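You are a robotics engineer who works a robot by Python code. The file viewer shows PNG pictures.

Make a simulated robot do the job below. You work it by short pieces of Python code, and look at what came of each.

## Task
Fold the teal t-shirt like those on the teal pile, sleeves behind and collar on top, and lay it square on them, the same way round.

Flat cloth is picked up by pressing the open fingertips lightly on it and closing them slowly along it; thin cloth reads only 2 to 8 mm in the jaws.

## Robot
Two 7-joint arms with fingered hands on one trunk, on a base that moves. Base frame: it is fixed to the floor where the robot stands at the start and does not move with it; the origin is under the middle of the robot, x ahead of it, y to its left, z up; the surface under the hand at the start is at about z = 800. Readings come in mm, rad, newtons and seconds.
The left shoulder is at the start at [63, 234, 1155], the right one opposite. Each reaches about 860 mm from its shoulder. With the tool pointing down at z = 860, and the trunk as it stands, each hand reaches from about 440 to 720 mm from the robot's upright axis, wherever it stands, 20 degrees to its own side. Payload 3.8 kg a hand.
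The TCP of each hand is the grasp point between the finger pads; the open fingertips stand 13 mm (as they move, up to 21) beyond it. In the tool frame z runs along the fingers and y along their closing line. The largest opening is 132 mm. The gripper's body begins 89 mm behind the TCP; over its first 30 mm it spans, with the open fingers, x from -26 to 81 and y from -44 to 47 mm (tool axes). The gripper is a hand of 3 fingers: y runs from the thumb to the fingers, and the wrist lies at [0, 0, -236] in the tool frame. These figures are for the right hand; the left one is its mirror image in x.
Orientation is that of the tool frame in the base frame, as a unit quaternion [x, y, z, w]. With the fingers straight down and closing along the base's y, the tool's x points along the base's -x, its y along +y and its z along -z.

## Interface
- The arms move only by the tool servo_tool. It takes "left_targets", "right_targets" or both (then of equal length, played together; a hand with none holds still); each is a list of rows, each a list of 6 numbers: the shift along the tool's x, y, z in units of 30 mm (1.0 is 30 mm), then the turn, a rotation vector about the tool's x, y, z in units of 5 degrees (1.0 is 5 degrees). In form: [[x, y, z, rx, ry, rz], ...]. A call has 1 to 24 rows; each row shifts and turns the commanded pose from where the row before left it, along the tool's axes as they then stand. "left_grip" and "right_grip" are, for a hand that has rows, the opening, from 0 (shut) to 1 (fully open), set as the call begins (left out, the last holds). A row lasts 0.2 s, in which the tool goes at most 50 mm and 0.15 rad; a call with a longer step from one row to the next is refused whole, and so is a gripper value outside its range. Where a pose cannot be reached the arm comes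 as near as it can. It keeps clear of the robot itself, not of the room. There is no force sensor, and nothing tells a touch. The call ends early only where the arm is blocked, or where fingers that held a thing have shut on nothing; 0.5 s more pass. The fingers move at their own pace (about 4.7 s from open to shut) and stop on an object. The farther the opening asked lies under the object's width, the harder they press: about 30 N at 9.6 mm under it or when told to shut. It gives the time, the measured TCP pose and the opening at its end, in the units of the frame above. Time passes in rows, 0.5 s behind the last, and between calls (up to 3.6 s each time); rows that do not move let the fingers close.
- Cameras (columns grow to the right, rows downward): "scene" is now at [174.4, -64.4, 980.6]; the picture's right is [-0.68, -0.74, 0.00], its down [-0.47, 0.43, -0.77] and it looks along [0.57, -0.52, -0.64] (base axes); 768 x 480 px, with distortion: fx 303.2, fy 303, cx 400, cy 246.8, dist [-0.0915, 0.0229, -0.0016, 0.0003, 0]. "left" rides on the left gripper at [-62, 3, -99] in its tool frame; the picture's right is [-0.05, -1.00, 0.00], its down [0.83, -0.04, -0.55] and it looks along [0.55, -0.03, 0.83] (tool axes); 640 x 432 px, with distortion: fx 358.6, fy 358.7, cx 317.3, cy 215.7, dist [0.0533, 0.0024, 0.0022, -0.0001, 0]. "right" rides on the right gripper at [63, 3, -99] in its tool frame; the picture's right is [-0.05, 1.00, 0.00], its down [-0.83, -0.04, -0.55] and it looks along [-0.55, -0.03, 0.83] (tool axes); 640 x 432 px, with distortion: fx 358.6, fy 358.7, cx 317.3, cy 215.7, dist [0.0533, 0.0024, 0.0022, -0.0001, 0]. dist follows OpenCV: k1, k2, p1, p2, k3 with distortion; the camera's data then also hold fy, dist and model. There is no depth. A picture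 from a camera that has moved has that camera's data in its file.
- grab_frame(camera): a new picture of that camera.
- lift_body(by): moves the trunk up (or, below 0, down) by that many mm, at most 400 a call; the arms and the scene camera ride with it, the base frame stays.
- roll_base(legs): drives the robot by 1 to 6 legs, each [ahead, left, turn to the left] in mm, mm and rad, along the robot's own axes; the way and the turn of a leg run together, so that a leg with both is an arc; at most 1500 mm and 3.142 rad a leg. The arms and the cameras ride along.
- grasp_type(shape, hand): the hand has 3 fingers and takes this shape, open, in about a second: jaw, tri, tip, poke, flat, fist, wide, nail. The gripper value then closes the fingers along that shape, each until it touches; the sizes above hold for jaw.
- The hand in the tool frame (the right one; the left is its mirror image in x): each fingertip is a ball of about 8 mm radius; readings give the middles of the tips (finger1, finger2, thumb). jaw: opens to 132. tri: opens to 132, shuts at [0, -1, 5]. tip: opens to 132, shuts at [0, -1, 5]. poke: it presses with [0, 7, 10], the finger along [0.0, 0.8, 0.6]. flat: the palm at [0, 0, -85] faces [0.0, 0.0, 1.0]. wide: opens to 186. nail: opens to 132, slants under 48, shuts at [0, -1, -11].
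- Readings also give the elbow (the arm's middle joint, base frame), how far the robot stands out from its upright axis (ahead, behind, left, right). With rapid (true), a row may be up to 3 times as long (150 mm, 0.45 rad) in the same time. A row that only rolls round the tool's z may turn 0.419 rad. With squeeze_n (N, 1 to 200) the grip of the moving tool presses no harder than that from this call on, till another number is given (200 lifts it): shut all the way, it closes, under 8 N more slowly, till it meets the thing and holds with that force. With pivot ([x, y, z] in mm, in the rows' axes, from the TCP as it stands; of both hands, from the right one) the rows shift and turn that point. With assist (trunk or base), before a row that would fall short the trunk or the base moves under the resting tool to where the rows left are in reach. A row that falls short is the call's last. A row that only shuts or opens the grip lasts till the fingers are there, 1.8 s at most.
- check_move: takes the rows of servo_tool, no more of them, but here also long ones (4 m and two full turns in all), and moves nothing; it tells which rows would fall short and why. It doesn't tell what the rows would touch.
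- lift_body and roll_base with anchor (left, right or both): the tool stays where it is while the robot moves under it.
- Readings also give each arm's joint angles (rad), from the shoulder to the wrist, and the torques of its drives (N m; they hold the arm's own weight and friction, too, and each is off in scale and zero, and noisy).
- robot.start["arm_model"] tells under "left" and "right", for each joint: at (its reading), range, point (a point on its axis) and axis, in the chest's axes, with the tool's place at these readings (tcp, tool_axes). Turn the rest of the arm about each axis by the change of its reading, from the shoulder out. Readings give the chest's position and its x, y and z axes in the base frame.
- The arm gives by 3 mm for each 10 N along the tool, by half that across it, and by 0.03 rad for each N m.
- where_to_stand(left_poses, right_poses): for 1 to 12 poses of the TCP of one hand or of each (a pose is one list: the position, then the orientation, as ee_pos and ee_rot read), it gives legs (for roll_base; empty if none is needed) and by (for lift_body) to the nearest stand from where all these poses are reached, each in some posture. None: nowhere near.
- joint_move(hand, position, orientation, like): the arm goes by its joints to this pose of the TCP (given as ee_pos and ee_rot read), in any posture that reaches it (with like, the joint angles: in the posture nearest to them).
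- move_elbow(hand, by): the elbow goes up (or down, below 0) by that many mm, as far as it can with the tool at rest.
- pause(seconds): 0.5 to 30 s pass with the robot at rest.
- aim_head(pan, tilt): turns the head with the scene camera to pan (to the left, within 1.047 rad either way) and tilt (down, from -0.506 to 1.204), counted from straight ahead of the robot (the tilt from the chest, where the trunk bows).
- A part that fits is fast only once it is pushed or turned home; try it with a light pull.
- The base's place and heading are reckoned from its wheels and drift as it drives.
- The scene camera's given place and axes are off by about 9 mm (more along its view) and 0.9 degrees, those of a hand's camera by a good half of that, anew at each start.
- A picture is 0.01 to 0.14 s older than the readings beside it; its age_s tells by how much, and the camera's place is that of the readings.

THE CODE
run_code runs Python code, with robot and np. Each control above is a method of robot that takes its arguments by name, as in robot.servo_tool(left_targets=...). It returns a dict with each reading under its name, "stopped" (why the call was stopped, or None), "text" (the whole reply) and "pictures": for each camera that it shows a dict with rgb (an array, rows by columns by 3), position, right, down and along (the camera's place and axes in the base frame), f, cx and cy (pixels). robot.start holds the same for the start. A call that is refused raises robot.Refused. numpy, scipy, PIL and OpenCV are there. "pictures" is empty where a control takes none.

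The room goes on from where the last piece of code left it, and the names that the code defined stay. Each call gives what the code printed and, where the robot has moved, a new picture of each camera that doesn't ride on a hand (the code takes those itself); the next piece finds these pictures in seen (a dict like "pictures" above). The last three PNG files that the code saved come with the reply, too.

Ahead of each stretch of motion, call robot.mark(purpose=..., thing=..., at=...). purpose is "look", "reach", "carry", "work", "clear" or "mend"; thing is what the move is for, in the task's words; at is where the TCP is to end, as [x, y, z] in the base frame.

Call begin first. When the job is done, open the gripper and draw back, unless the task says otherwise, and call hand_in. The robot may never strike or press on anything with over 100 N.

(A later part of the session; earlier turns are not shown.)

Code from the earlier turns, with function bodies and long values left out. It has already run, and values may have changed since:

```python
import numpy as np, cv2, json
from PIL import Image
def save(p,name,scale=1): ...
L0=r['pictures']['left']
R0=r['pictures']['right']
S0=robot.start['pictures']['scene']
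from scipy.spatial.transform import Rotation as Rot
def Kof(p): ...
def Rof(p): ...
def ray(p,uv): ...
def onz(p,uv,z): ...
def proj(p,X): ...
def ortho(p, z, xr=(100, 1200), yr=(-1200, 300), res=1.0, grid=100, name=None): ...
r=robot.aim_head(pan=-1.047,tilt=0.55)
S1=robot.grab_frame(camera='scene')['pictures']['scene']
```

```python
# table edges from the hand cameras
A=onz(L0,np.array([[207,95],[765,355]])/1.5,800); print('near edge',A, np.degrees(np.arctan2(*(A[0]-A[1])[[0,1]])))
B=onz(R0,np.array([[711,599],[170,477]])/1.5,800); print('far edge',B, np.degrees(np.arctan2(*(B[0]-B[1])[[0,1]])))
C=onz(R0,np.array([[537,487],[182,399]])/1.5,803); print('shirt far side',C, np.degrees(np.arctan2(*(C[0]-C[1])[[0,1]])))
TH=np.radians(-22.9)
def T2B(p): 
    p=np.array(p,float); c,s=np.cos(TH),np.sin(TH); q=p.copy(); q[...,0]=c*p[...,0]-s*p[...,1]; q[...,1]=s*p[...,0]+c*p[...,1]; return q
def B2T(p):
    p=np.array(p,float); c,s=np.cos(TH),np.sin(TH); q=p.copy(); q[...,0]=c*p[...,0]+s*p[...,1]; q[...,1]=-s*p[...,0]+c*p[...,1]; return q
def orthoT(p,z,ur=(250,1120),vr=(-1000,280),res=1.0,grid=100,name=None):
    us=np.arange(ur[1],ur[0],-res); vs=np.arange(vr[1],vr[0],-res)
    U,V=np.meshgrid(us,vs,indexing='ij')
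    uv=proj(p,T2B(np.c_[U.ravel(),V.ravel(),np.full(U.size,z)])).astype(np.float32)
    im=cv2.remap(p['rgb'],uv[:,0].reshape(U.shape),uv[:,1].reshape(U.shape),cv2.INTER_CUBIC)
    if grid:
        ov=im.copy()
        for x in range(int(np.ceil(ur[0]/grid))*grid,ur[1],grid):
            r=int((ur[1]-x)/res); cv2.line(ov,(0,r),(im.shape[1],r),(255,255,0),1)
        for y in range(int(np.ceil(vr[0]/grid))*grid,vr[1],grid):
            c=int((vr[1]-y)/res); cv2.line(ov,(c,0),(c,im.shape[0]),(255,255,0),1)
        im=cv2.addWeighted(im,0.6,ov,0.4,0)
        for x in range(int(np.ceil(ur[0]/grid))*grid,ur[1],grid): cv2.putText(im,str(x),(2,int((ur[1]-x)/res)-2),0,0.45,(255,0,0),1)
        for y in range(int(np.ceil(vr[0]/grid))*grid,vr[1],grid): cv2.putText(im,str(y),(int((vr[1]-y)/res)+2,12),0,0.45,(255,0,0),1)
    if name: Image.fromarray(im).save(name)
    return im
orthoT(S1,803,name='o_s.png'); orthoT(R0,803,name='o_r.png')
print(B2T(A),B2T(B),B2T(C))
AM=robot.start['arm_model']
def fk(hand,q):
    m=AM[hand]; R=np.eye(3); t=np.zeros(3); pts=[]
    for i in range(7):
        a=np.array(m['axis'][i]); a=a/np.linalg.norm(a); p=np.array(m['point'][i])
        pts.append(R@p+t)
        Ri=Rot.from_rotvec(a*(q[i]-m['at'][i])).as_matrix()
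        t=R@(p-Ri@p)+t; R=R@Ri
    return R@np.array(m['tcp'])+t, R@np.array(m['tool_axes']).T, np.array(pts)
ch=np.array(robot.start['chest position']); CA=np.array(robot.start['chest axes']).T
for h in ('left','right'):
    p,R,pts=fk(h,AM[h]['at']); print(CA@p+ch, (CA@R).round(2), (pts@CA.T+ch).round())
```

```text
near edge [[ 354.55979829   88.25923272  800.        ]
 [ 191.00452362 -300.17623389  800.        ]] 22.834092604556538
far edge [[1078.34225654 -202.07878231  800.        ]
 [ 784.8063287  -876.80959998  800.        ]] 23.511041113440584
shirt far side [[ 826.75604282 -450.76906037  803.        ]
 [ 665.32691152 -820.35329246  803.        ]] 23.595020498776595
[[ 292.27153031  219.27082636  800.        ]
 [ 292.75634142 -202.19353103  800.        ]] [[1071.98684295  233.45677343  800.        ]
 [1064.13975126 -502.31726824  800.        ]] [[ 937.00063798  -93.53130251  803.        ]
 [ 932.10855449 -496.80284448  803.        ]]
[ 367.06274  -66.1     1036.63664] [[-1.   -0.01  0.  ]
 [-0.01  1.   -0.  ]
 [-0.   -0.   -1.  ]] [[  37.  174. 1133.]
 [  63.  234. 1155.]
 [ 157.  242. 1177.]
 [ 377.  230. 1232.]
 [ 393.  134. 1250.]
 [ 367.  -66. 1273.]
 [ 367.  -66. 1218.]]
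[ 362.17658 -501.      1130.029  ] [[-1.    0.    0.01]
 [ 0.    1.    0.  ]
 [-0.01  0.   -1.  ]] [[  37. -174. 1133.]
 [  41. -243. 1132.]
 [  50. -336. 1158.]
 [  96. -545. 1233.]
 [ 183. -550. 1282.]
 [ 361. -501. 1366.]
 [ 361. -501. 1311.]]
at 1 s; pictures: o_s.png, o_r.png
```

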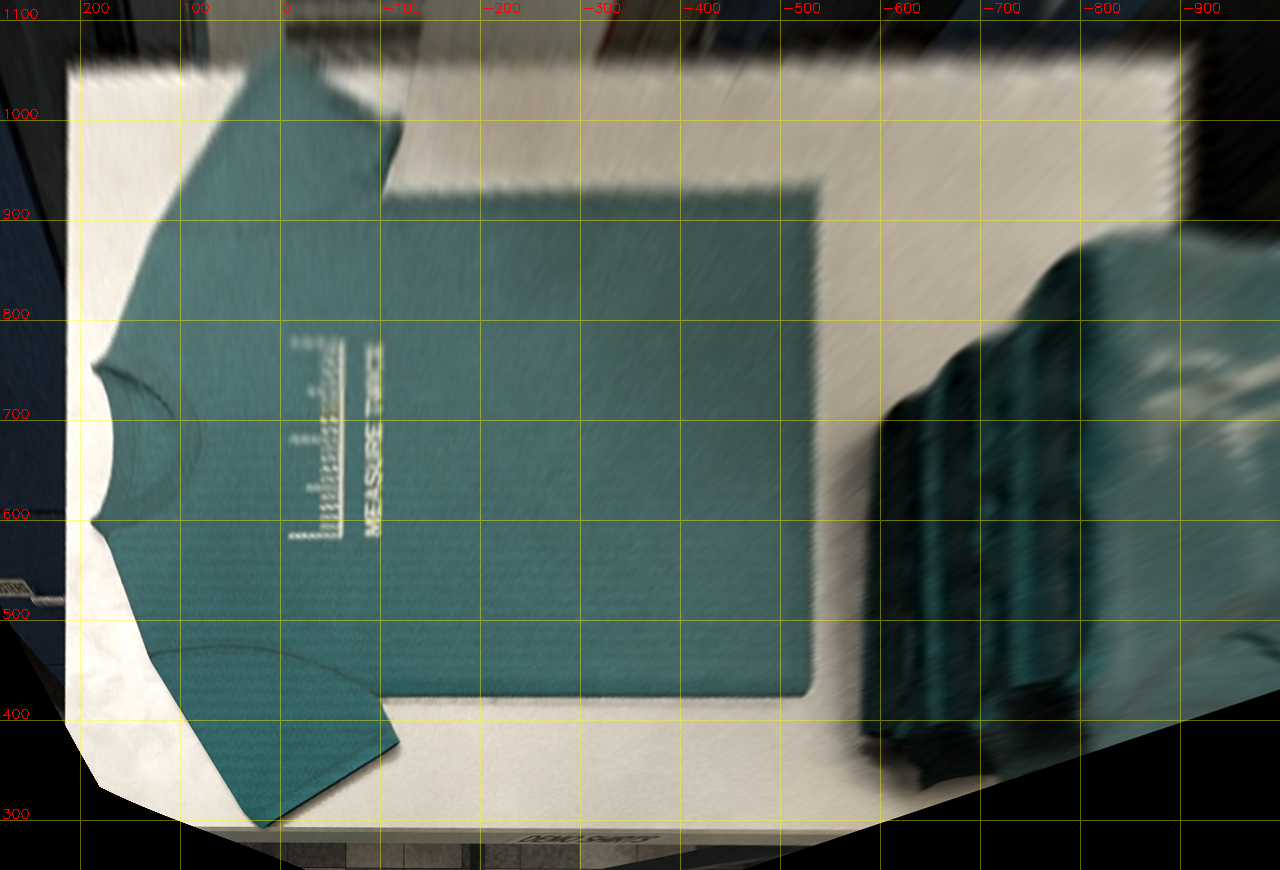

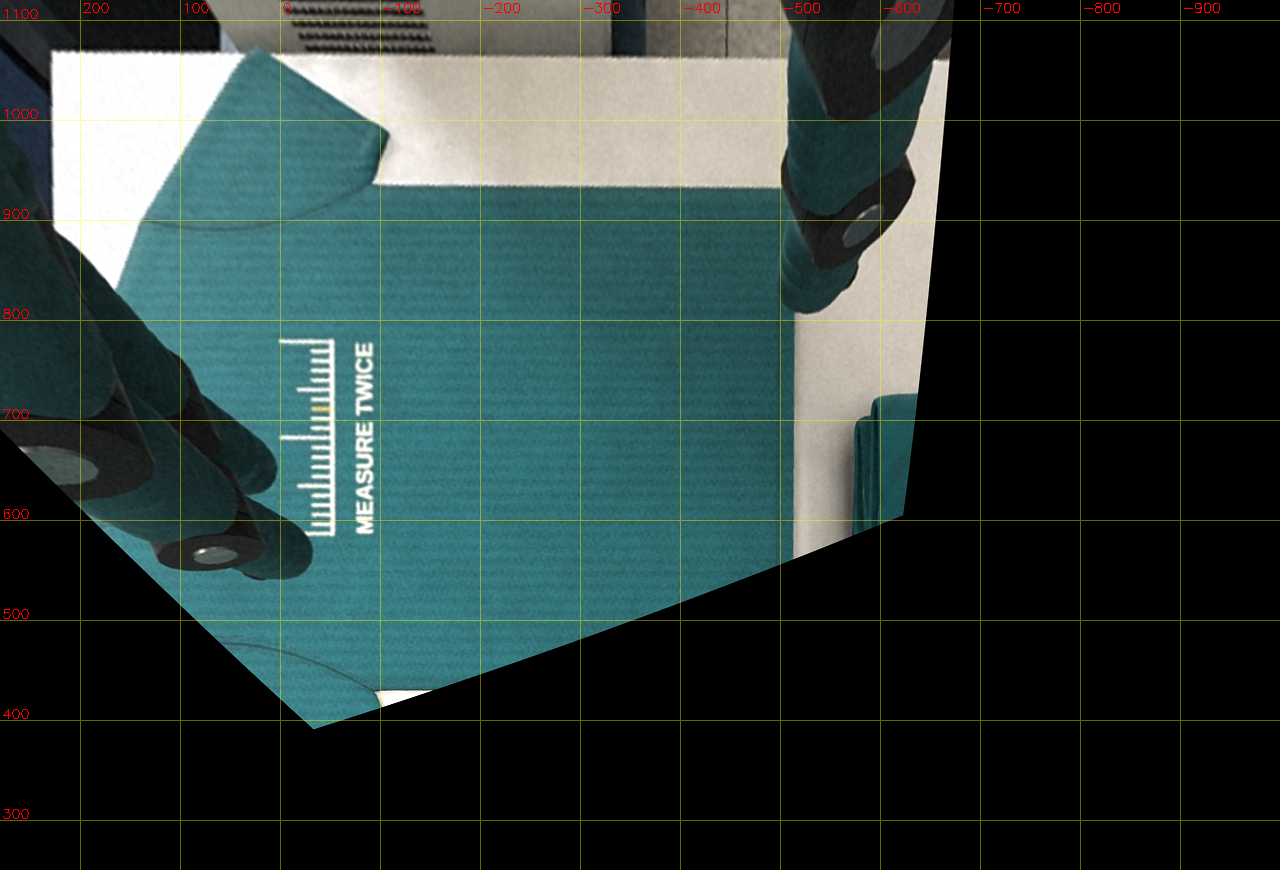

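```python
from scipy.optimize import least_squares
def toolR(yaw,tilt=0,tiltdir=0):
    # table frame. yaw: direction of tool y (deg from +u); tilt: fingers lean toward direction tiltdir (deg from +u)
    a=np.radians(yaw); y=np.array([np.cos(a),np.sin(a),0]); z=np.array([0,0,-1.]); x=np.cross(y,z)
    R=np.c_[x,y,z]; d=np.radians(tiltdir); dv=np.array([np.cos(d),np.sin(d),0])
    ax=np.cross(z,dv)
    return Rot.from_rotvec(ax*np.radians(tilt)).as_matrix()@R
def ik(hand,p,R,q0,w=0.02):
    # p,R in robot frame
    pc=CA.T@(np.array(p)-ch); Rc=CA.T@R; lim=np.array(AM[hand]['range'])
    def f(q):
        pp,RR,_=fk(hand,q)
        return np.r_[(pp-pc)/10,Rot.from_matrix(RR@Rc.T).as_rotvec()*30,w*(q-q0)]
    s=least_squares(f,np.clip(q0,lim[:,0]+.06,lim[:,1]-.06),bounds=(lim[:,0]+.05,lim[:,1]-.05))
    e=f(s.x); return s.x,np.linalg.norm(e[:3])*10,np.degrees(np.linalg.norm(e[3:6])/30)
su,sv=50,-180
for hand,v in (('left',140),('right',-495)):
  for yaw in (0,180):
    q=np.array(AM[hand]['at']); print(hand,yaw)
    for i in range(1,7):
        if i==1: pass
    p0=CA@fk(hand,q)[0]+ch
    for s in np.linspace(0,1,6)[1:]:
        q,e,ea=ik(hand,p0+(np.array([540-su,v-sv,900])-p0)*s,toolR(90+(yaw-90)*s),q)
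    for (u,z,t) in [(540,815,0),(620,950,0),(690,1090,10),(690,1090,0),(520,950,25),(350,815,35),(350,815,0),(630,815,0),(400,1080,0),(630,815,-20)]:
        q,e,ea=ik(hand,[u-su,v-sv,z],toolR(yaw,t),q); print('  ',u,z,t,q.round(2),round(e,1),round(ea,1),(CA@fk(hand,q)[2][3]+ch).round())
```

```text
left 0
   540 815 0 [ 1.36  1.31 -1.22  1.74 -1.64  1.32 -2.4 ] 0.0 0.0 [ 258.  494. 1126.]
   620 950 0 [ 1.65  1.2  -1.16  1.38 -1.51  1.62 -2.58] 0.0 0.0 [ 302.  453. 1169.]
   690 1090 10 [ 1.93  1.08 -1.14  1.03 -1.57  1.73 -2.75] 0.0 0.0 [ 328.  405. 1228.]
   690 1090 0 [ 2.01  0.89 -1.19  0.62 -1.58  1.88 -2.95] 0.0 0.0 [ 356.  345. 1236.]
   520 950 25 [ 1.59  1.72 -1.29  2.26 -1.81  1.13 -2.11] 0.0 0.0 [ 168.  534. 1219.]
   350 815 35 [-1.1   2.01  0.65  2.46 -2.81  0.72 -1.42] 40.3 6.2 [ 117.  540. 1223.]
   350 815 0 [-0.99  2.18  0.81  2.32 -1.72  0.9  -2.03] 0.0 0.0 [ 171.  513. 1240.]
   630 815 0 [-1.1   2.52  1.01  1.5  -1.17  0.87 -2.65] 63.9 7.6 [ 258.  447. 1230.]
   400 1080 0 [-0.63  2.06  1.35  2.04 -1.07  1.67 -2.32] 0.0 0.0 [ 131.  519. 1272.]
   630 815 -20 [-1.1   2.52  1.04  1.42 -1.01  1.13 -2.77] 106.1 14.8 [ 258.  447. 1231.]
left 180
   540 815 0 [ 1.48  1.33 -1.38  1.74 -1.59  1.25  0.75] 0.0 0.0 [ 263.  491. 1145.]
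   620 950 0 [ 1.73  1.22 -1.3   1.38 -1.44  1.56  0.55] 0.0 0.0 [ 301.  451. 1187.]
   690 1090 10 [ 1.99  1.1  -1.27  1.03 -1.49  1.67  0.39] 0.0 0.0 [ 324.  405. 1241.]
   690 1090 0 [ 2.04  0.9  -1.31  0.62 -1.49  1.85  0.19] 0.0 0.0 [ 354.  345. 1243.]
   520 950 25 [ 1.69  1.72 -1.39  2.26 -1.81  1.11  1.04] 0.0 0.0 [ 168.  532. 1224.]
   350 815 35 [-1.1   2.01  0.65  2.46 -2.81  0.72  1.72] 40.3 6.2 [ 117.  540. 1223.]
   350 815 0 [-0.99  2.18  0.81  2.32 -1.72  0.9   1.11] 0.0 0.0 [ 171.  513. 1240.]
   630 815 0 [-1.1   2.52  1.01  1.5  -1.17  0.87  0.49] 64.0 7.6 [ 258.  447. 1230.]
   400 1080 0 [-0.63  2.06  1.35  2.04 -1.07  1.67  0.82] 0.0 0.0 [ 131.  519. 1272.]
   630 815 -20 [-1.1   2.52  1.04  1.42 -1.01  1.13  0.37] 106.2 14.8 [ 258.  447. 1231.]
right 0
   540 815 0 [-0.88  2.52  0.49  1.58 -0.49  0.63  2.95] 51.7 16.1 [ 246. -446. 1260.]
   620 950 0 [-0.76  2.52  0.64  1.3  -0.54  1.03  2.95] 63.7 17.8 [ 240. -438. 1283.]
   690 1090 10 [-0.67  2.52  0.81  1.08 -0.64  1.18  2.95] 73.2 18.7 [ 234. -430. 1302.]
   690 1090 0 [-0.75  2.52  0.95  1.   -0.72  1.36  2.95] 91.8 20.9 [ 241. -431. 1292.]
   520 950 25 [-0.08  2.52 -0.13  2.08 -0.41  0.21  2.95] 35.0 12.7 [ 158. -436. 1363.]
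   350 815 35 [-1.1   2.18  0.47  2.46 -0.06 -0.81  2.13] 44.2 3.3 [ 165. -521. 1223.]
   350 815 0 [-0.91  2.22  0.74  2.33  1.43 -0.86  1.14] 0.0 0.0 [ 179. -505. 1248.]
   630 815 0 [-1.1   2.52  1.02  1.51  1.96 -0.87  0.5 ] 65.2 7.8 [ 258. -447. 1230.]
   400 1080 0 [-0.62  2.07  1.35  2.04  2.08 -1.67  0.84] 0.0 0.0 [ 133. -517. 1274.]
   630 815 -20 [-1.1   2.52  1.04  1.43  2.13 -1.13  0.38] 107.2 14.9 [ 258. -446. 1231.]
right 180
   540 815 0 [-1.1   2.52  0.99  1.64 -1.25  0.9   0.63] 15.8 1.9 [ 258. -447. 1230.]
   620 950 0 [-1.1   2.52  1.35  1.36 -1.21  1.31  0.48] 25.7 3.8 [ 259. -442. 1239.]
   690 1090 10 [-1.01  2.52  1.57  1.21 -1.32  1.43  0.43] 43.7 6.5 [ 255. -435. 1261.]
   690 1090 0 [-1.02  2.52  1.57  1.17 -1.25  1.53  0.4 ] 67.8 10.2 [ 255. -435. 1261.]
   520 950 25 [-1.1   2.14  1.36  2.12 -1.76  1.03  1.03] 0.0 0.0 [ 163. -516. 1243.]
   350 815 35 [-1.1   2.05  0.65  2.46 -2.81  0.74  1.75] 42.2 6.4 [ 128. -536. 1224.]
   350 815 0 [-0.99  2.2   0.82  2.32 -1.72  0.89  1.13] 0.0 0.0 [ 176. -510. 1241.]
   630 815 0 [-1.1   2.52  1.02  1.51 -1.18  0.87  0.5 ] 65.2 7.8 [ 258. -447. 1230.]
   400 1080 0 [-0.62  2.07  1.35  2.04 -1.07  1.67  0.84] 0.0 0.0 [ 133. -517. 1274.]
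   630 815 -20 [-1.1   2.52  1.04  1.43 -1.01  1.13  0.38] 107.2 14.9 [ 258. -446. 1231.]
at 1 s; pictures: none, as the robot has not moved
```

```python
def leg_to(cur,tgt):
    # cur,tgt: (x,y,heading) base frame -> one arc leg
    d=np.array(tgt[:2])-np.array(cur[:2]); th=tgt[2]-cur[2]; a=cur[2]+th/2
    k=1 if abs(th)<1e-6 else (th/2)/np.sin(th/2)
    return [float(k*(np.cos(a)*d[0]+np.sin(a)*d[1])),float(k*(-np.sin(a)*d[0]+np.cos(a)*d[1])),float(th)]
t=T2B([45,-178]); leg=leg_to(r['robot x, y, heading'],[t[0],t[1],TH]); print(t,leg)
robot.mark(purpose="reach",thing="teal t-shirt",at=[float(x) for x in T2B([407,-679,1130])])
r=robot.roll_base(legs=[leg]); print(r['text'])
def cam(c): return robot.grab_frame(camera=c)['pictures'][c]
R1=cam('right'); L1=cam('left'); S2=cam('scene')
save(R1,'r1.png',2); orthoT(R1,850,ur=(250,900),vr=(-1000,-400),res=0.6,grid=50,name='o_r.png'); save(S2,'s2.png',2)
```

```text
[ -27.81071987 -181.48157995] [10.056012435201646, -181.60218148160553, -0.39868039870670147]
t: 3.7
left_ee_pos: [288.4, -380.1, 1036.6]
left_ee_rot: [0.193, 0.981, -0.001, 0.001]
left_opening: 131.9
left_shape: jaw
left_fingertips: [[-12.4, 73.2, 5.0], [12.0, 74.4, 6.0], [-0.4, -75.6, 4.5]]
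left_joint angles: [2.077, 0.531, -1.168, 1.752, -1.318, 1.681, 0.14]
left_joint torques: [14.43, 4.38, 7.43, -2.57, 0.22, 0.14, 0.06]
left_elbow: [413.0, -111.0, 1231.9]
right_ee_pos: [115.5, -779.2, 1130.0]
right_ee_rot: [0.199, 0.98, 0.0, 0.004]
right_opening: 131.9
right_shape: jaw
right_fingertips: [[12.8, 74.1, 4.7], [-12.4, 74.3, 5.4], [0.7, -75.1, 4.1]]
right_joint angles: [0.206, 1.864, 0.588, 1.607, -1.246, 1.997, 1.841]
right_joint torques: [6.17, 14.45, 5.82, -1.75, 0.07, 0.03, -0.01]
right_elbow: [-147.1, -717.1, 1232.9]
trunk travel left (down, up): [-435.0, 46.0]
robot x, y, heading: [-25.9, -174.1, -0.399]
stands out: [450.0, 280.0, 310.0, 610.0]
chest position: [-7.7, -183.8, 1139.0]
chest axes: [[0.8756, -0.3686, -0.3121], [0.3881, 0.9216, 0.0002], [0.2876, -0.1213, 0.95]]
head pan, tilt: [-0.799, 0.55]
at 4 s; pictures: scene, r1.png, o_r.png, s2.png
```

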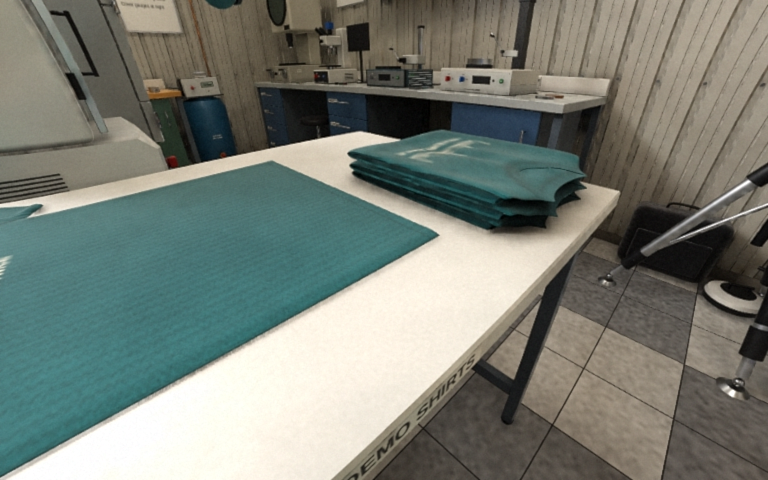

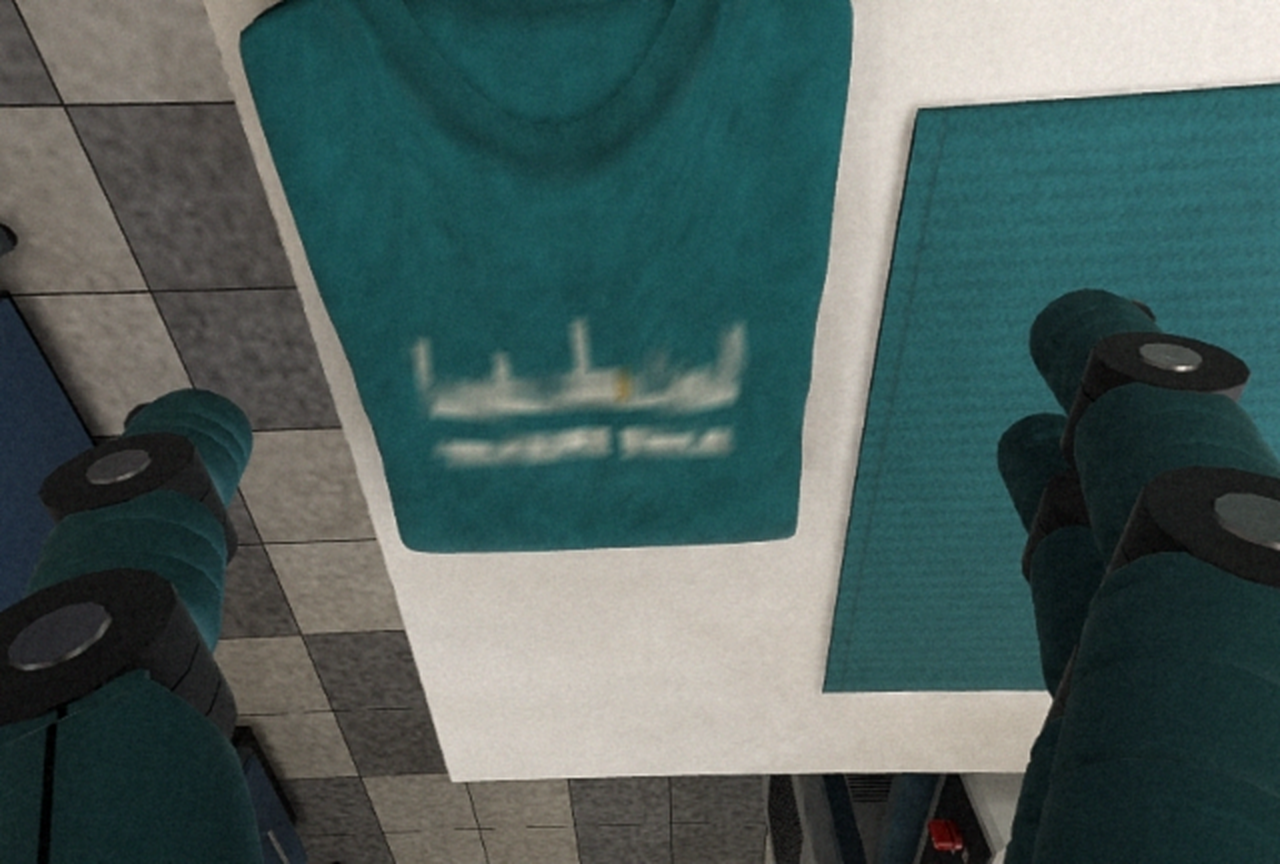

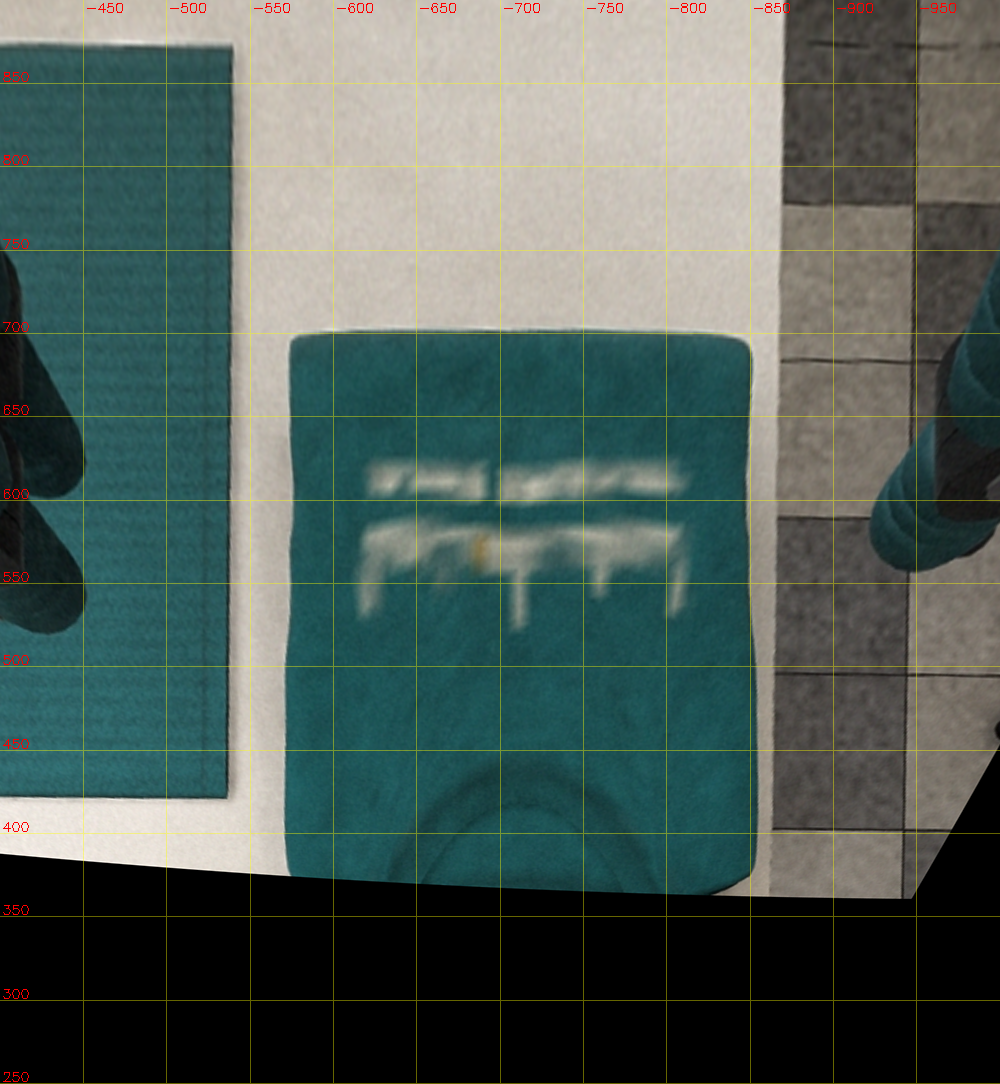

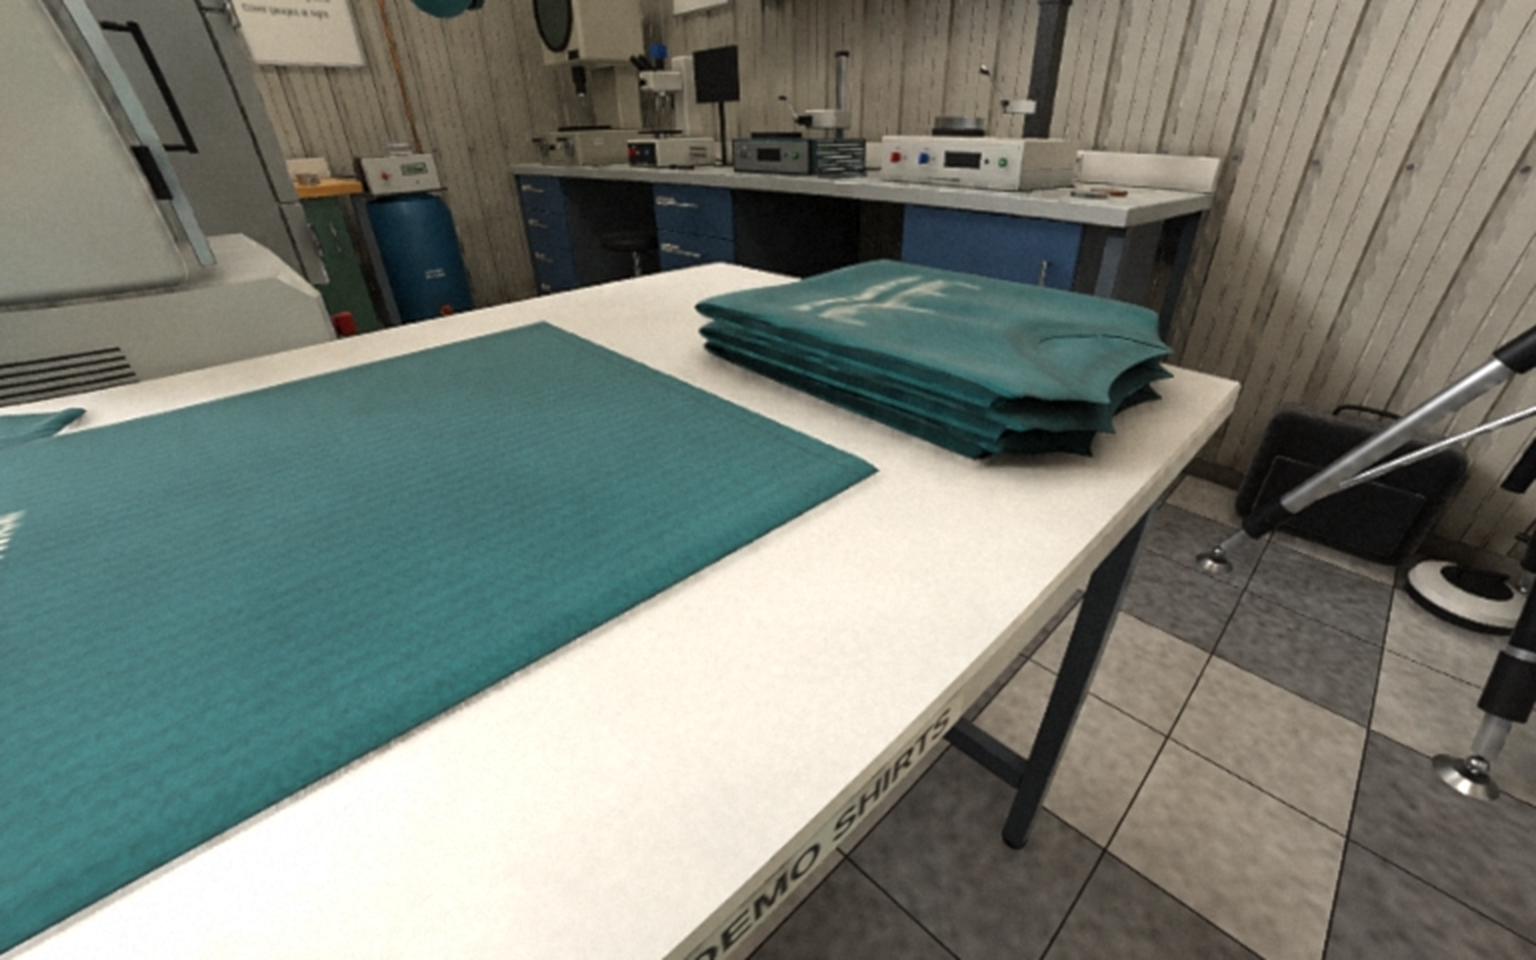

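```python
def tri(obs):
    Am=np.zeros((3,3)); b=np.zeros(3)
    for p,uv in obs:
        d=ray(p,[uv])[0]; M=np.eye(3)-np.outer(d,d); Am+=M; b+=M@np.array(p['position'])
    X=np.linalg.solve(Am,b)
    return B2T(X).round(1),[np.linalg.norm(proj(p,X)[0]-uv).round(1) for p,uv in obs]
h=lambda *a: np.array(a)/2-0.25
print('far left',tri([(S2,h(700,304)),(R1,h(795,537))]))
print('far right',tri([(S2,h(885,260)),(R1,h(405,548))]))
print('near right',tri([(S2,h(1160,315)),(R1,h(243,35))]))
print('collar low',tri([(S2,h(1008,337)),(R1,h(555,175))]))
print('hem near',tri([(S2,h(878,468)),(R1,h(918,108)),(S1,h(1289,421))]))
print('hem far',tri([(S2,h(544,322)),(R1,h(823,692)),(S1,h(944,283))]))
print('table far right',tri([(S2,h(722,262)),(R1,h(451,781))]))
print('R1 hem',B2T(onz(R1,[h(918,108),h(823,692),h(451,781)],803)))
print('S2 hem',B2T(onz(S2,[h(878,468),h(544,322),h(1240,382),h(665,958)],802)))
print('pile pts', B2T(onz(S2,[h(995,403),h(1109,402),h(1172,350),h(1160,315)],852)))
print('pile bottom', B2T(onz(S2,[h(975,457),h(1092,455),h(706,347)],803)))
print('floor', B2T(onz(S2,[h(1212,565),h(1468,785),h(1015,843),h(1480,600)],0)))
orthoT(L1,802,ur=(250,700),vr=(-700,280),name='o_l.png'); orthoT(R1,803,name='o_r.png')
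```

```text
far left (array([ 683.4, -579.7,  858.3]), [np.float64(3.4), np.float64(4.5)])
far right (array([ 674.5, -845. ,  863.4]), [np.float64(2.5), np.float64(4.4)])
near right (array([ 368. , -847.7,  856.4]), [np.float64(4.6), np.float64(11.2)])
collar low (array([ 441.8, -715.8,  846.1]), [np.float64(0.9), np.float64(1.6)])
hem near (array([ 426. , -522.1,  804.7]), [np.float64(2.2), np.float64(4.1), np.float64(1.1)])
hem far (array([ 921.1, -529. ,  807.3]), [np.float64(2.5), np.float64(4.2), np.float64(0.6)])
table far right (array([1040.9, -894. ,  809.3]), [np.float64(2.0), np.float64(3.3)])
R1 hem [[ 430.28476715 -519.26753196  803.        ]
 [ 937.10441347 -522.2331236   803.        ]
 [1061.99487689 -896.37960463  803.        ]]
S2 hem [[ 426.20763737 -527.24906324  802.        ]
 [ 925.6119913  -535.06365985  802.        ]
 [ 286.05109504 -894.03789235  802.        ]
 [ 295.17512365 -266.67694245  802.        ]]
pile pts [[ 372.08843606 -566.91428201  852.        ]
 [ 322.36490992 -619.85703675  852.        ]
 [ 325.20529189 -763.96639864  852.        ]
 [ 365.2421881  -869.80973239  852.        ]]
pile bottom [[ 387.57611279 -583.83797584  803.        ]
 [ 330.53195586 -644.14258329  803.        ]
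 [ 704.76133087 -604.10957577  803.        ]]
floor [[ 2.89997294e+02 -1.91954454e+03  0.00000000e+00]
 [-2.53007845e+02 -1.52374538e+03  0.00000000e+00]
 [ 3.27963579e+02 -8.60982427e+02 -1.13686838e-13]
 [-2.89682529e+02 -2.25577740e+03  1.13686838e-13]]
at 4 s; pictures: o_l.png, o_r.png
```

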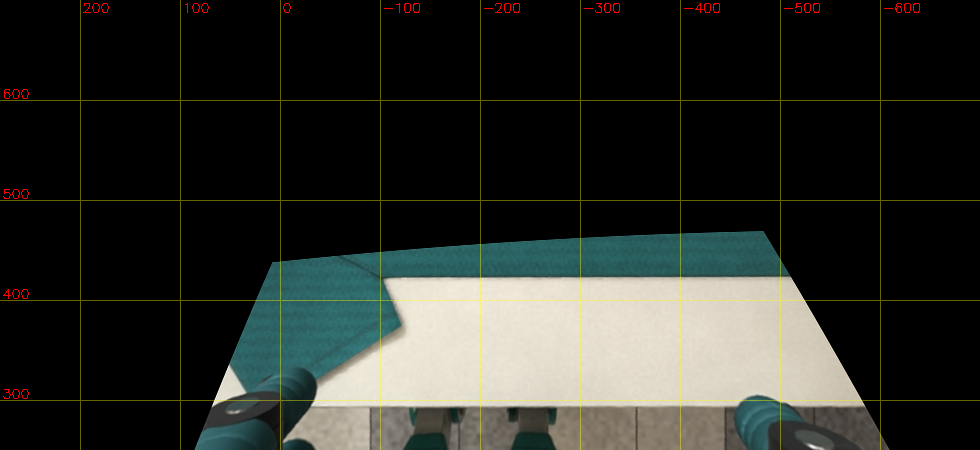

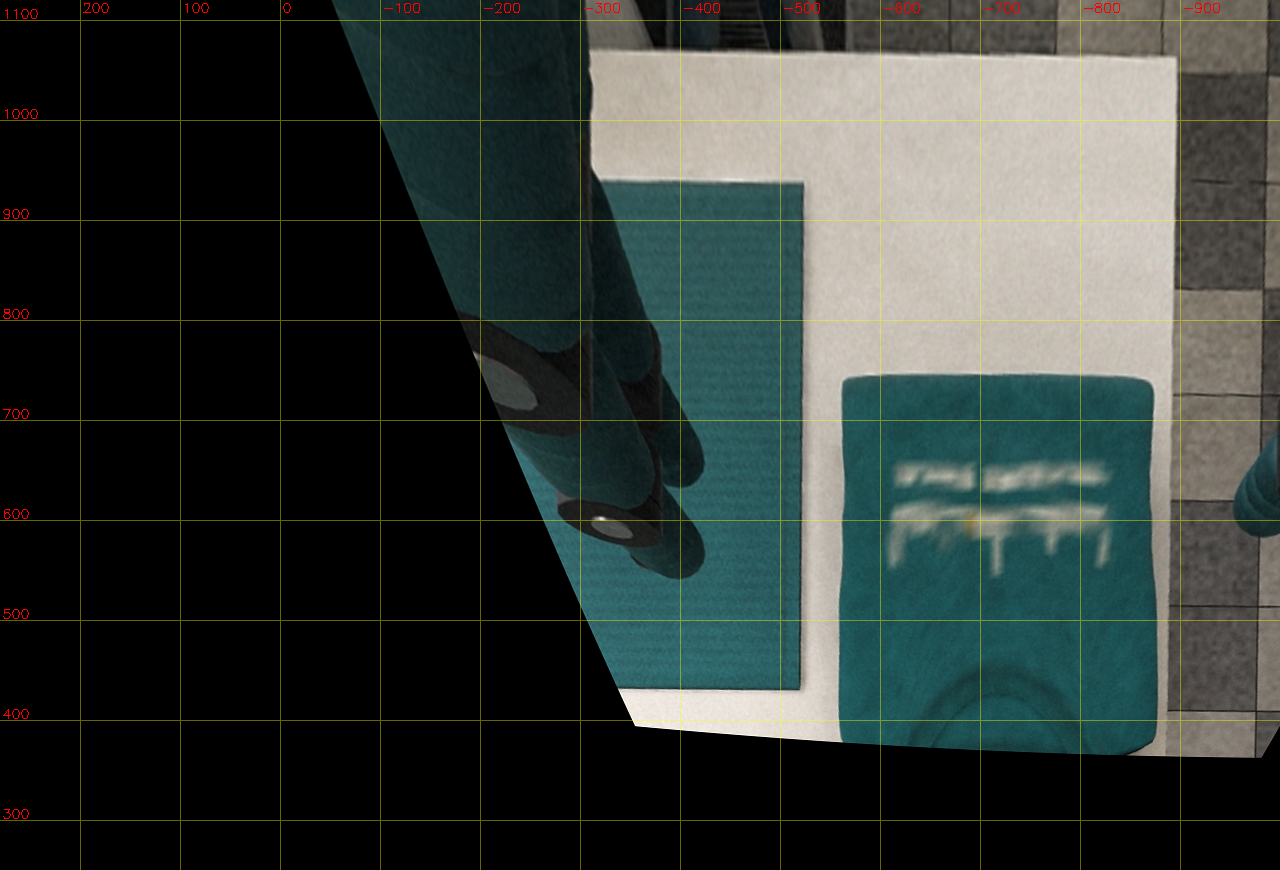

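```python
from scipy.spatial.transform import Slerp
RT=Rot.from_euler('z',TH).as_matrix()
def meas(r,hand): return B2T(r[hand+'_ee_pos']), RT.T@Rot.from_quat(r[hand+'_ee_rot']).as_matrix()
CMD={h_:meas(r,h_) for h_ in ('left','right')}
def seg(a,b,n,ease=False):
    sl=Slerp([0,1],Rot.from_matrix([a[1],b[1]])); out=[]
    for i in range(1,n+1):
        s=i/n
        if ease: s=0.5*s+0.5*(s*s*(3-2*s))
        out.append((np.array(a[0],float)*(1-s)+np.array(b[0],float)*s, sl(s).as_matrix()))
    return out
def rows_of(start,poses):
    rows=[]; p,R=start
    for q,S in poses:
        rows.append([float(x) for x in np.r_[R.T@(np.array(q)-p)/30, np.degrees(Rot.from_matrix(R.T@S).as_rotvec())/5]]); p,R=np.array(q,float),S
    return rows
def show(r):
    print('t',r['t'],'stopped',r['stopped'], 'chest',B2T(r['chest position']).round())
    for h_ in ('left','right'):
        p,R=meas(r,h_); e=np.degrees(Rot.from_matrix(R@CMD[h_][1].T).as_rotvec())
        print(h_,p.round(1),'err',(p-CMD[h_][0]).round(1),e.round(1),'open',r[h_+'_opening'],r[h_+'_fingertips'],'\n   q',r[h_+'_joint angles'],'tau',r[h_+'_joint torques'],'elbow',B2T(r[h_+'_elbow']).round())
def go(L=None,R=None,lg=None,rg=None,check=False,**kw):
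    global r
    a={}
    if L is not None: a['left_targets']=rows_of(CMD['left'],L)
    if R is not None: a['right_targets']=rows_of(CMD['right'],R)
    if check:
        c=robot.check_move(**a); print(c['text']); return c
    if lg is not None: a['left_grip']=lg
    if rg is not None: a['right_grip']=rg
    r=robot.servo_tool(**a,**kw)
    if L is not None: CMD['left']=(np.array(L[-1][0],float),L[-1][1])
    if R is not None: CMD['right']=(np.array(R[-1][0],float),R[-1][1])
    show(r); return r
P=lambda u,v,z,yaw=180,t=0,td=0:(np.array([u,v,z],float),toolR(yaw,t,td))
def chain(start,wps,n=1):
    out=[]; a=start
    for w in wps: out+=seg(a,w,n); a=w
    return out
print(CMD)
for hand,v in (('left',125),('right',-497)):
    wp=[P(537,v,900),P(537,v,818),P(620,v,950),P(690,v,1090),P(540,v,950,t=15),P(385,v,820,t=25)]
    pp=chain(CMD[hand],wp,2)
    go(**{('L' if hand=='left' else 'R'):pp},check=True)
```

```text
{'left': (array([ 413.57588441, -237.91922544, 1036.6       ]), array([[-0.99993488, -0.01116413,  0.00236637],
       [-0.01116782,  0.99993644, -0.00155029],
       [-0.00234891, -0.00157661, -0.999996  ]])), 'right': (array([ 409.60229629, -672.84385178, 1130.        ]), array([[-9.99968767e-01,  9.87968643e-04,  7.84144560e-03],
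       [ 1.00042040e-03,  9.99998245e-01,  1.58417767e-03],
       [-7.83986672e-03,  1.59197294e-03, -9.99968001e-01]]))}
left hand would fall short: row 12 (row 12: joint 4 at its end (1 is at the shoulder); short by 55.0 mm and 0.052 rad; another posture of the arm reaches the last pose; with assist the robot looks for a place from which the rows are in reach)
left fingertips at the last pose, as now bent (base frame): [[349.0, 2.0, 784.0], [339.0, -20.0, 784.0], [468.0, -62.0, 848.0]]
right hand would fall short: row 6, 7, 8, 9 (row 6: joint 1, 2 at its end (1 is at the shoulder); short by 78.0 mm and 0.0 rad; another posture of the arm reaches the last pose; with assist the robot looks for a place from which the rows are in reach)
right fingertips at the last pose, as now bent (base frame): [[96.0, -593.0, 784.0], [105.0, -571.0, 784.0], [225.0, -634.0, 848.0]]
at 4 s; pictures: scene
```

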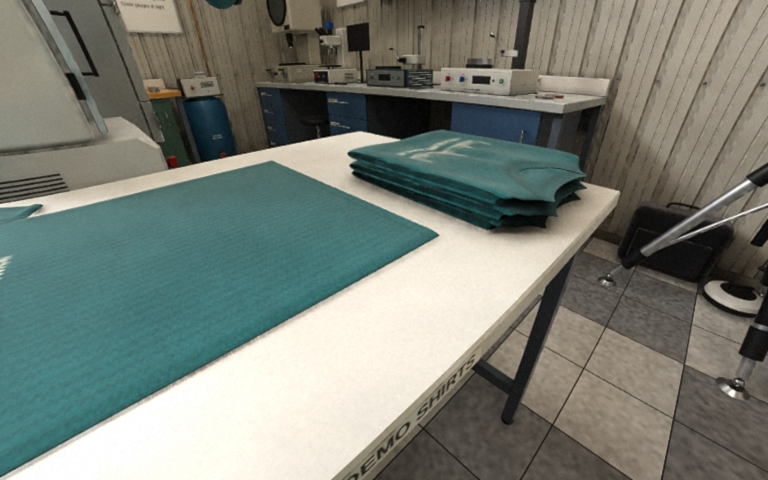

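```python
def quatB(R): return [float(x) for x in Rot.from_matrix(RT@R).as_quat()]
fl=lambda a:[float(x) for x in a]
tg=P(530,-500,965)
robot.mark(purpose="reach",thing="teal t-shirt",at=fl(T2B([537,-497,885])))
r=robot.joint_move(hand='right',position=fl(T2B(tg[0])),orientation=quatB(tg[1]),like=[1.5,1.2,-1.25,1.7,-1.55,1.55,0.7])
CMD['right']=tg; show(r)
r=robot.aim_head(pan=0.0,tilt=0.6)
n=16
go(L=seg(CMD['left'],P(537,125,885),n,True),R=seg(CMD['right'],P(537,-497,885),n,True),lg=0.38,rg=0.38)
L2=cam('left'); R2=cam('right'); save(L2,'l.png',1.5); save(R2,'r.png',1.5)
```

```text
t 7.1 stopped None chest [  64. -172. 1139.]
left [ 413.6 -237.9 1036.6] err [0. 0. 0.] [ 0.  -0.  -0.1] open 131.9 [[-12.4, 73.2, 5.0], [12.0, 74.4, 6.0], [-0.4, -75.6, 4.5]] 
   q [2.073, 0.531, -1.166, 1.751, -1.318, 1.682, 0.14] tau [14.26, 4.81, 7.44, -2.48, 0.22, 0.12, 0.06] elbow [ 424.   58. 1232.]
right [ 530.2 -499.8  965. ] err [0.2 0.2 0. ] [ 0.1  0.2 -0.1] open 131.9 [[12.8, 74.1, 4.7], [-12.4, 74.3, 5.4], [0.7, -75.1, 4.1]] 
   q [1.513, 1.431, -1.016, 1.785, -1.45, 1.635, 0.73] tau [13.48, 7.31, 6.41, -0.83, 0.03, -0.06, 0.05] elbow [ 290. -676. 1179.]
t 12.2 stopped None chest [  65. -172. 1139.]
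left [537.7 125.3 885.2] err [0.7 0.3 0.2] [-0.1  0.1 -0.1] open 48.8 [[-11.6, 32.6, 5.6], [12.6, 33.7, 4.3], [-0.3, -33.6, 4.1]] 
   q [1.595, 1.351, -1.326, 1.792, -1.504, 1.393, 0.796] tau [12.8, 5.97, 7.68, -1.4, 0.13, 0.17, 0.11] elbow [ 312.  315. 1172.]
right [ 536.9 -497.3  885.2] err [-0.1 -0.3  0.2] [ 0.1  0.2 -0.2] open 50.8 [[12.4, 32.5, 5.0], [-11.6, 32.7, 5.4], [-0.2, -33.9, 4.1]] 
   q [1.388, 1.367, -1.066, 1.77, -1.564, 1.492, 0.731] tau [13.79, 8.83, 6.8, -0.05, 0.08, -0.05, 0.0] elbow [ 297. -674. 1145.]
at 12 s; pictures: scene, l.png, r.png
```

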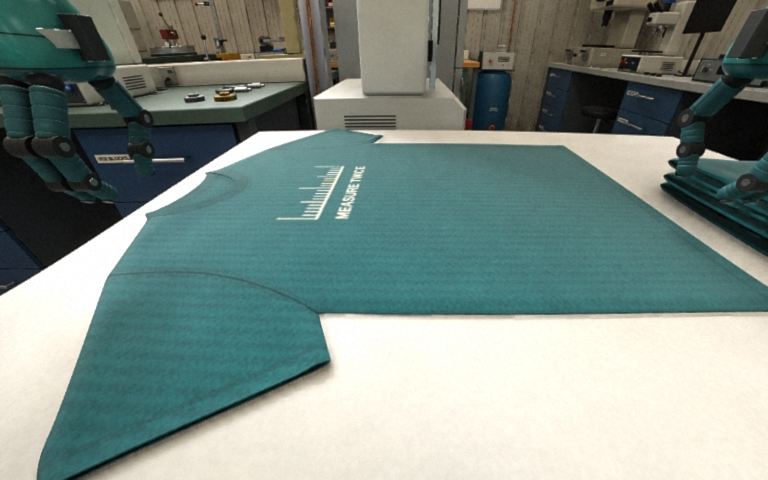

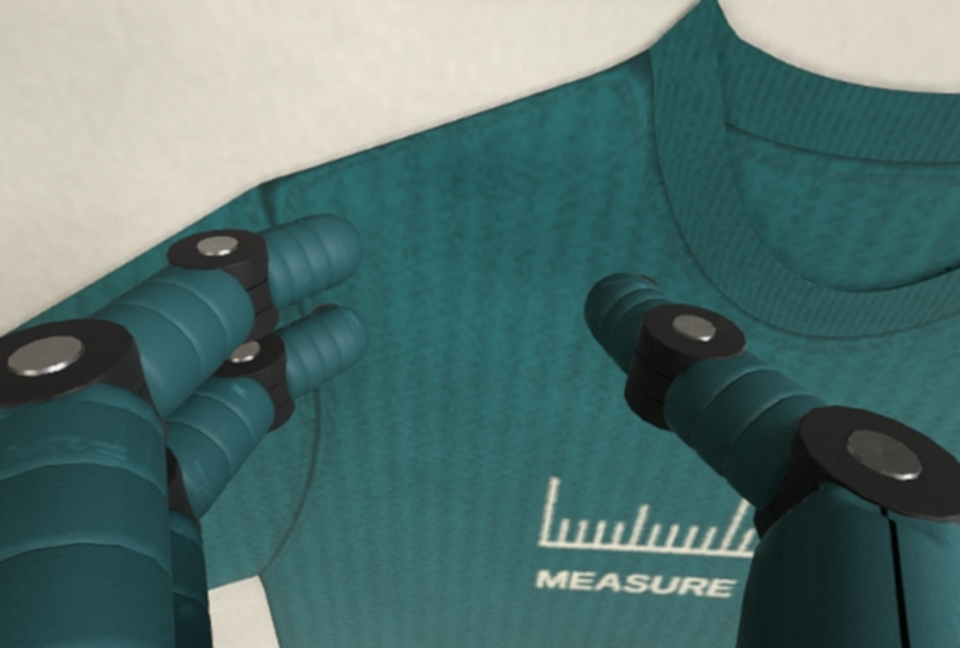

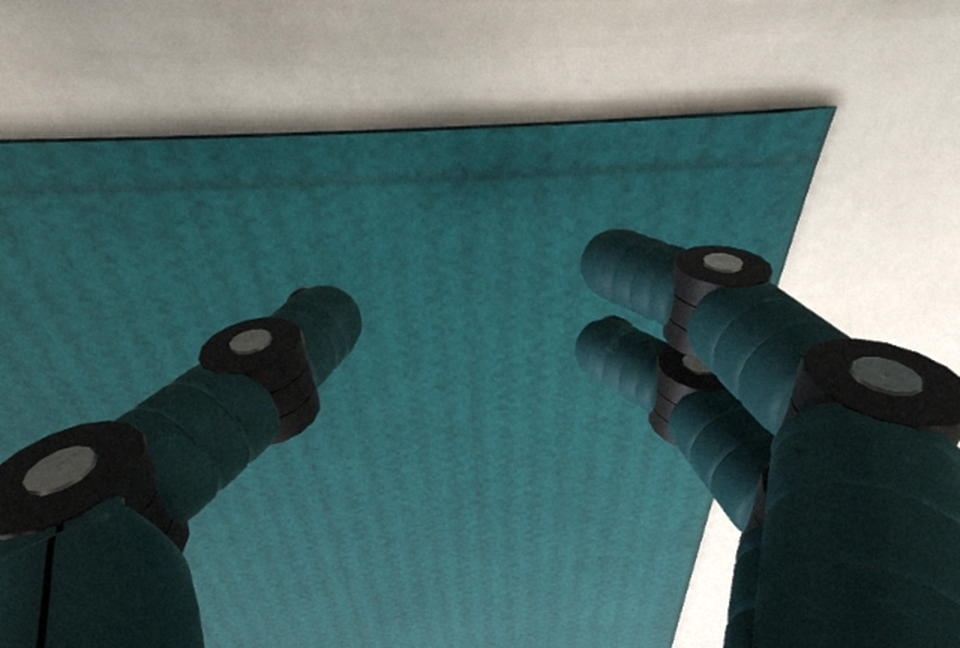

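```python
S3=seen['scene']
g=lambda *a: (np.array(a)+.5)/1.5-.5
print('L: shoulder tip, neck base, collar pt, armpit, ruler', B2T(onz(L2,[g(262,183),g(648,48),g(712,0),g(260,575),g(541,544),g(555,477),g(850,337)],804)).round(1))
print('R: hem corner, hem pts, side', B2T(onz(R2,[g(835,107),g(480,125),g(0,141),g(672,645)],804)).round(1))
print('armpit',tri([(L2,g(260,575)),(S3,(319,313)),(L1,proj(L1,T2B([421,-103,802]))[0])]))
print('ruler',tri([(L2,g(541,544)),(S3,(318,219))]))
print('shoulder',tri([(L2,g(262,183)),(S3,(109,276))]))
print('hem corner',tri([(R2,g(835,107)),(R1,h(918,108))]))
orthoT(S3,803,name='o_s.png')
a=orthoT(L2,804,ur=(380,760),vr=(-150,230),res=0.6,grid=50); b=orthoT(R2,804,ur=(380,760),vr=(-600,-220),res=0.6,grid=50)
Image.fromarray(np.hstack([a,b])).save('o_lr.png')
```

```text
L: shoulder tip, neck base, collar pt, armpit, ruler [[ 464.7  121.4  804. ]
 [ 586.5  168.8  804. ]
 [ 601.5  181.2  804. ]
 [ 426.5 -110.9  804. ]
 [ 583.7  -75.3  804. ]
 [ 584.4  -21.4  804. ]
 [ 690.2   69.5  804. ]]
R: hem corner, hem pts, side [[ 424.  -514.   804. ]
 [ 534.6 -515.9  804. ]
 [ 686.6 -517.3  804. ]
 [ 426.9 -182.1  804. ]]
armpit (array([ 424. , -105.7,  805.7]), [np.float64(5.0), np.float64(2.6), np.float64(3.3)])
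ruler (array([581.6, -69.3, 806.1]), [np.float64(2.7), np.float64(1.6)])
shoulder (array([465.2, 121.4, 804.6]), [np.float64(0.8), np.float64(0.5)])
hem corner (array([ 428.7, -518.7,  810.2]), [np.float64(7.2), np.float64(3.0)])
at 12 s; pictures: o_s.png, o_lr.png
```

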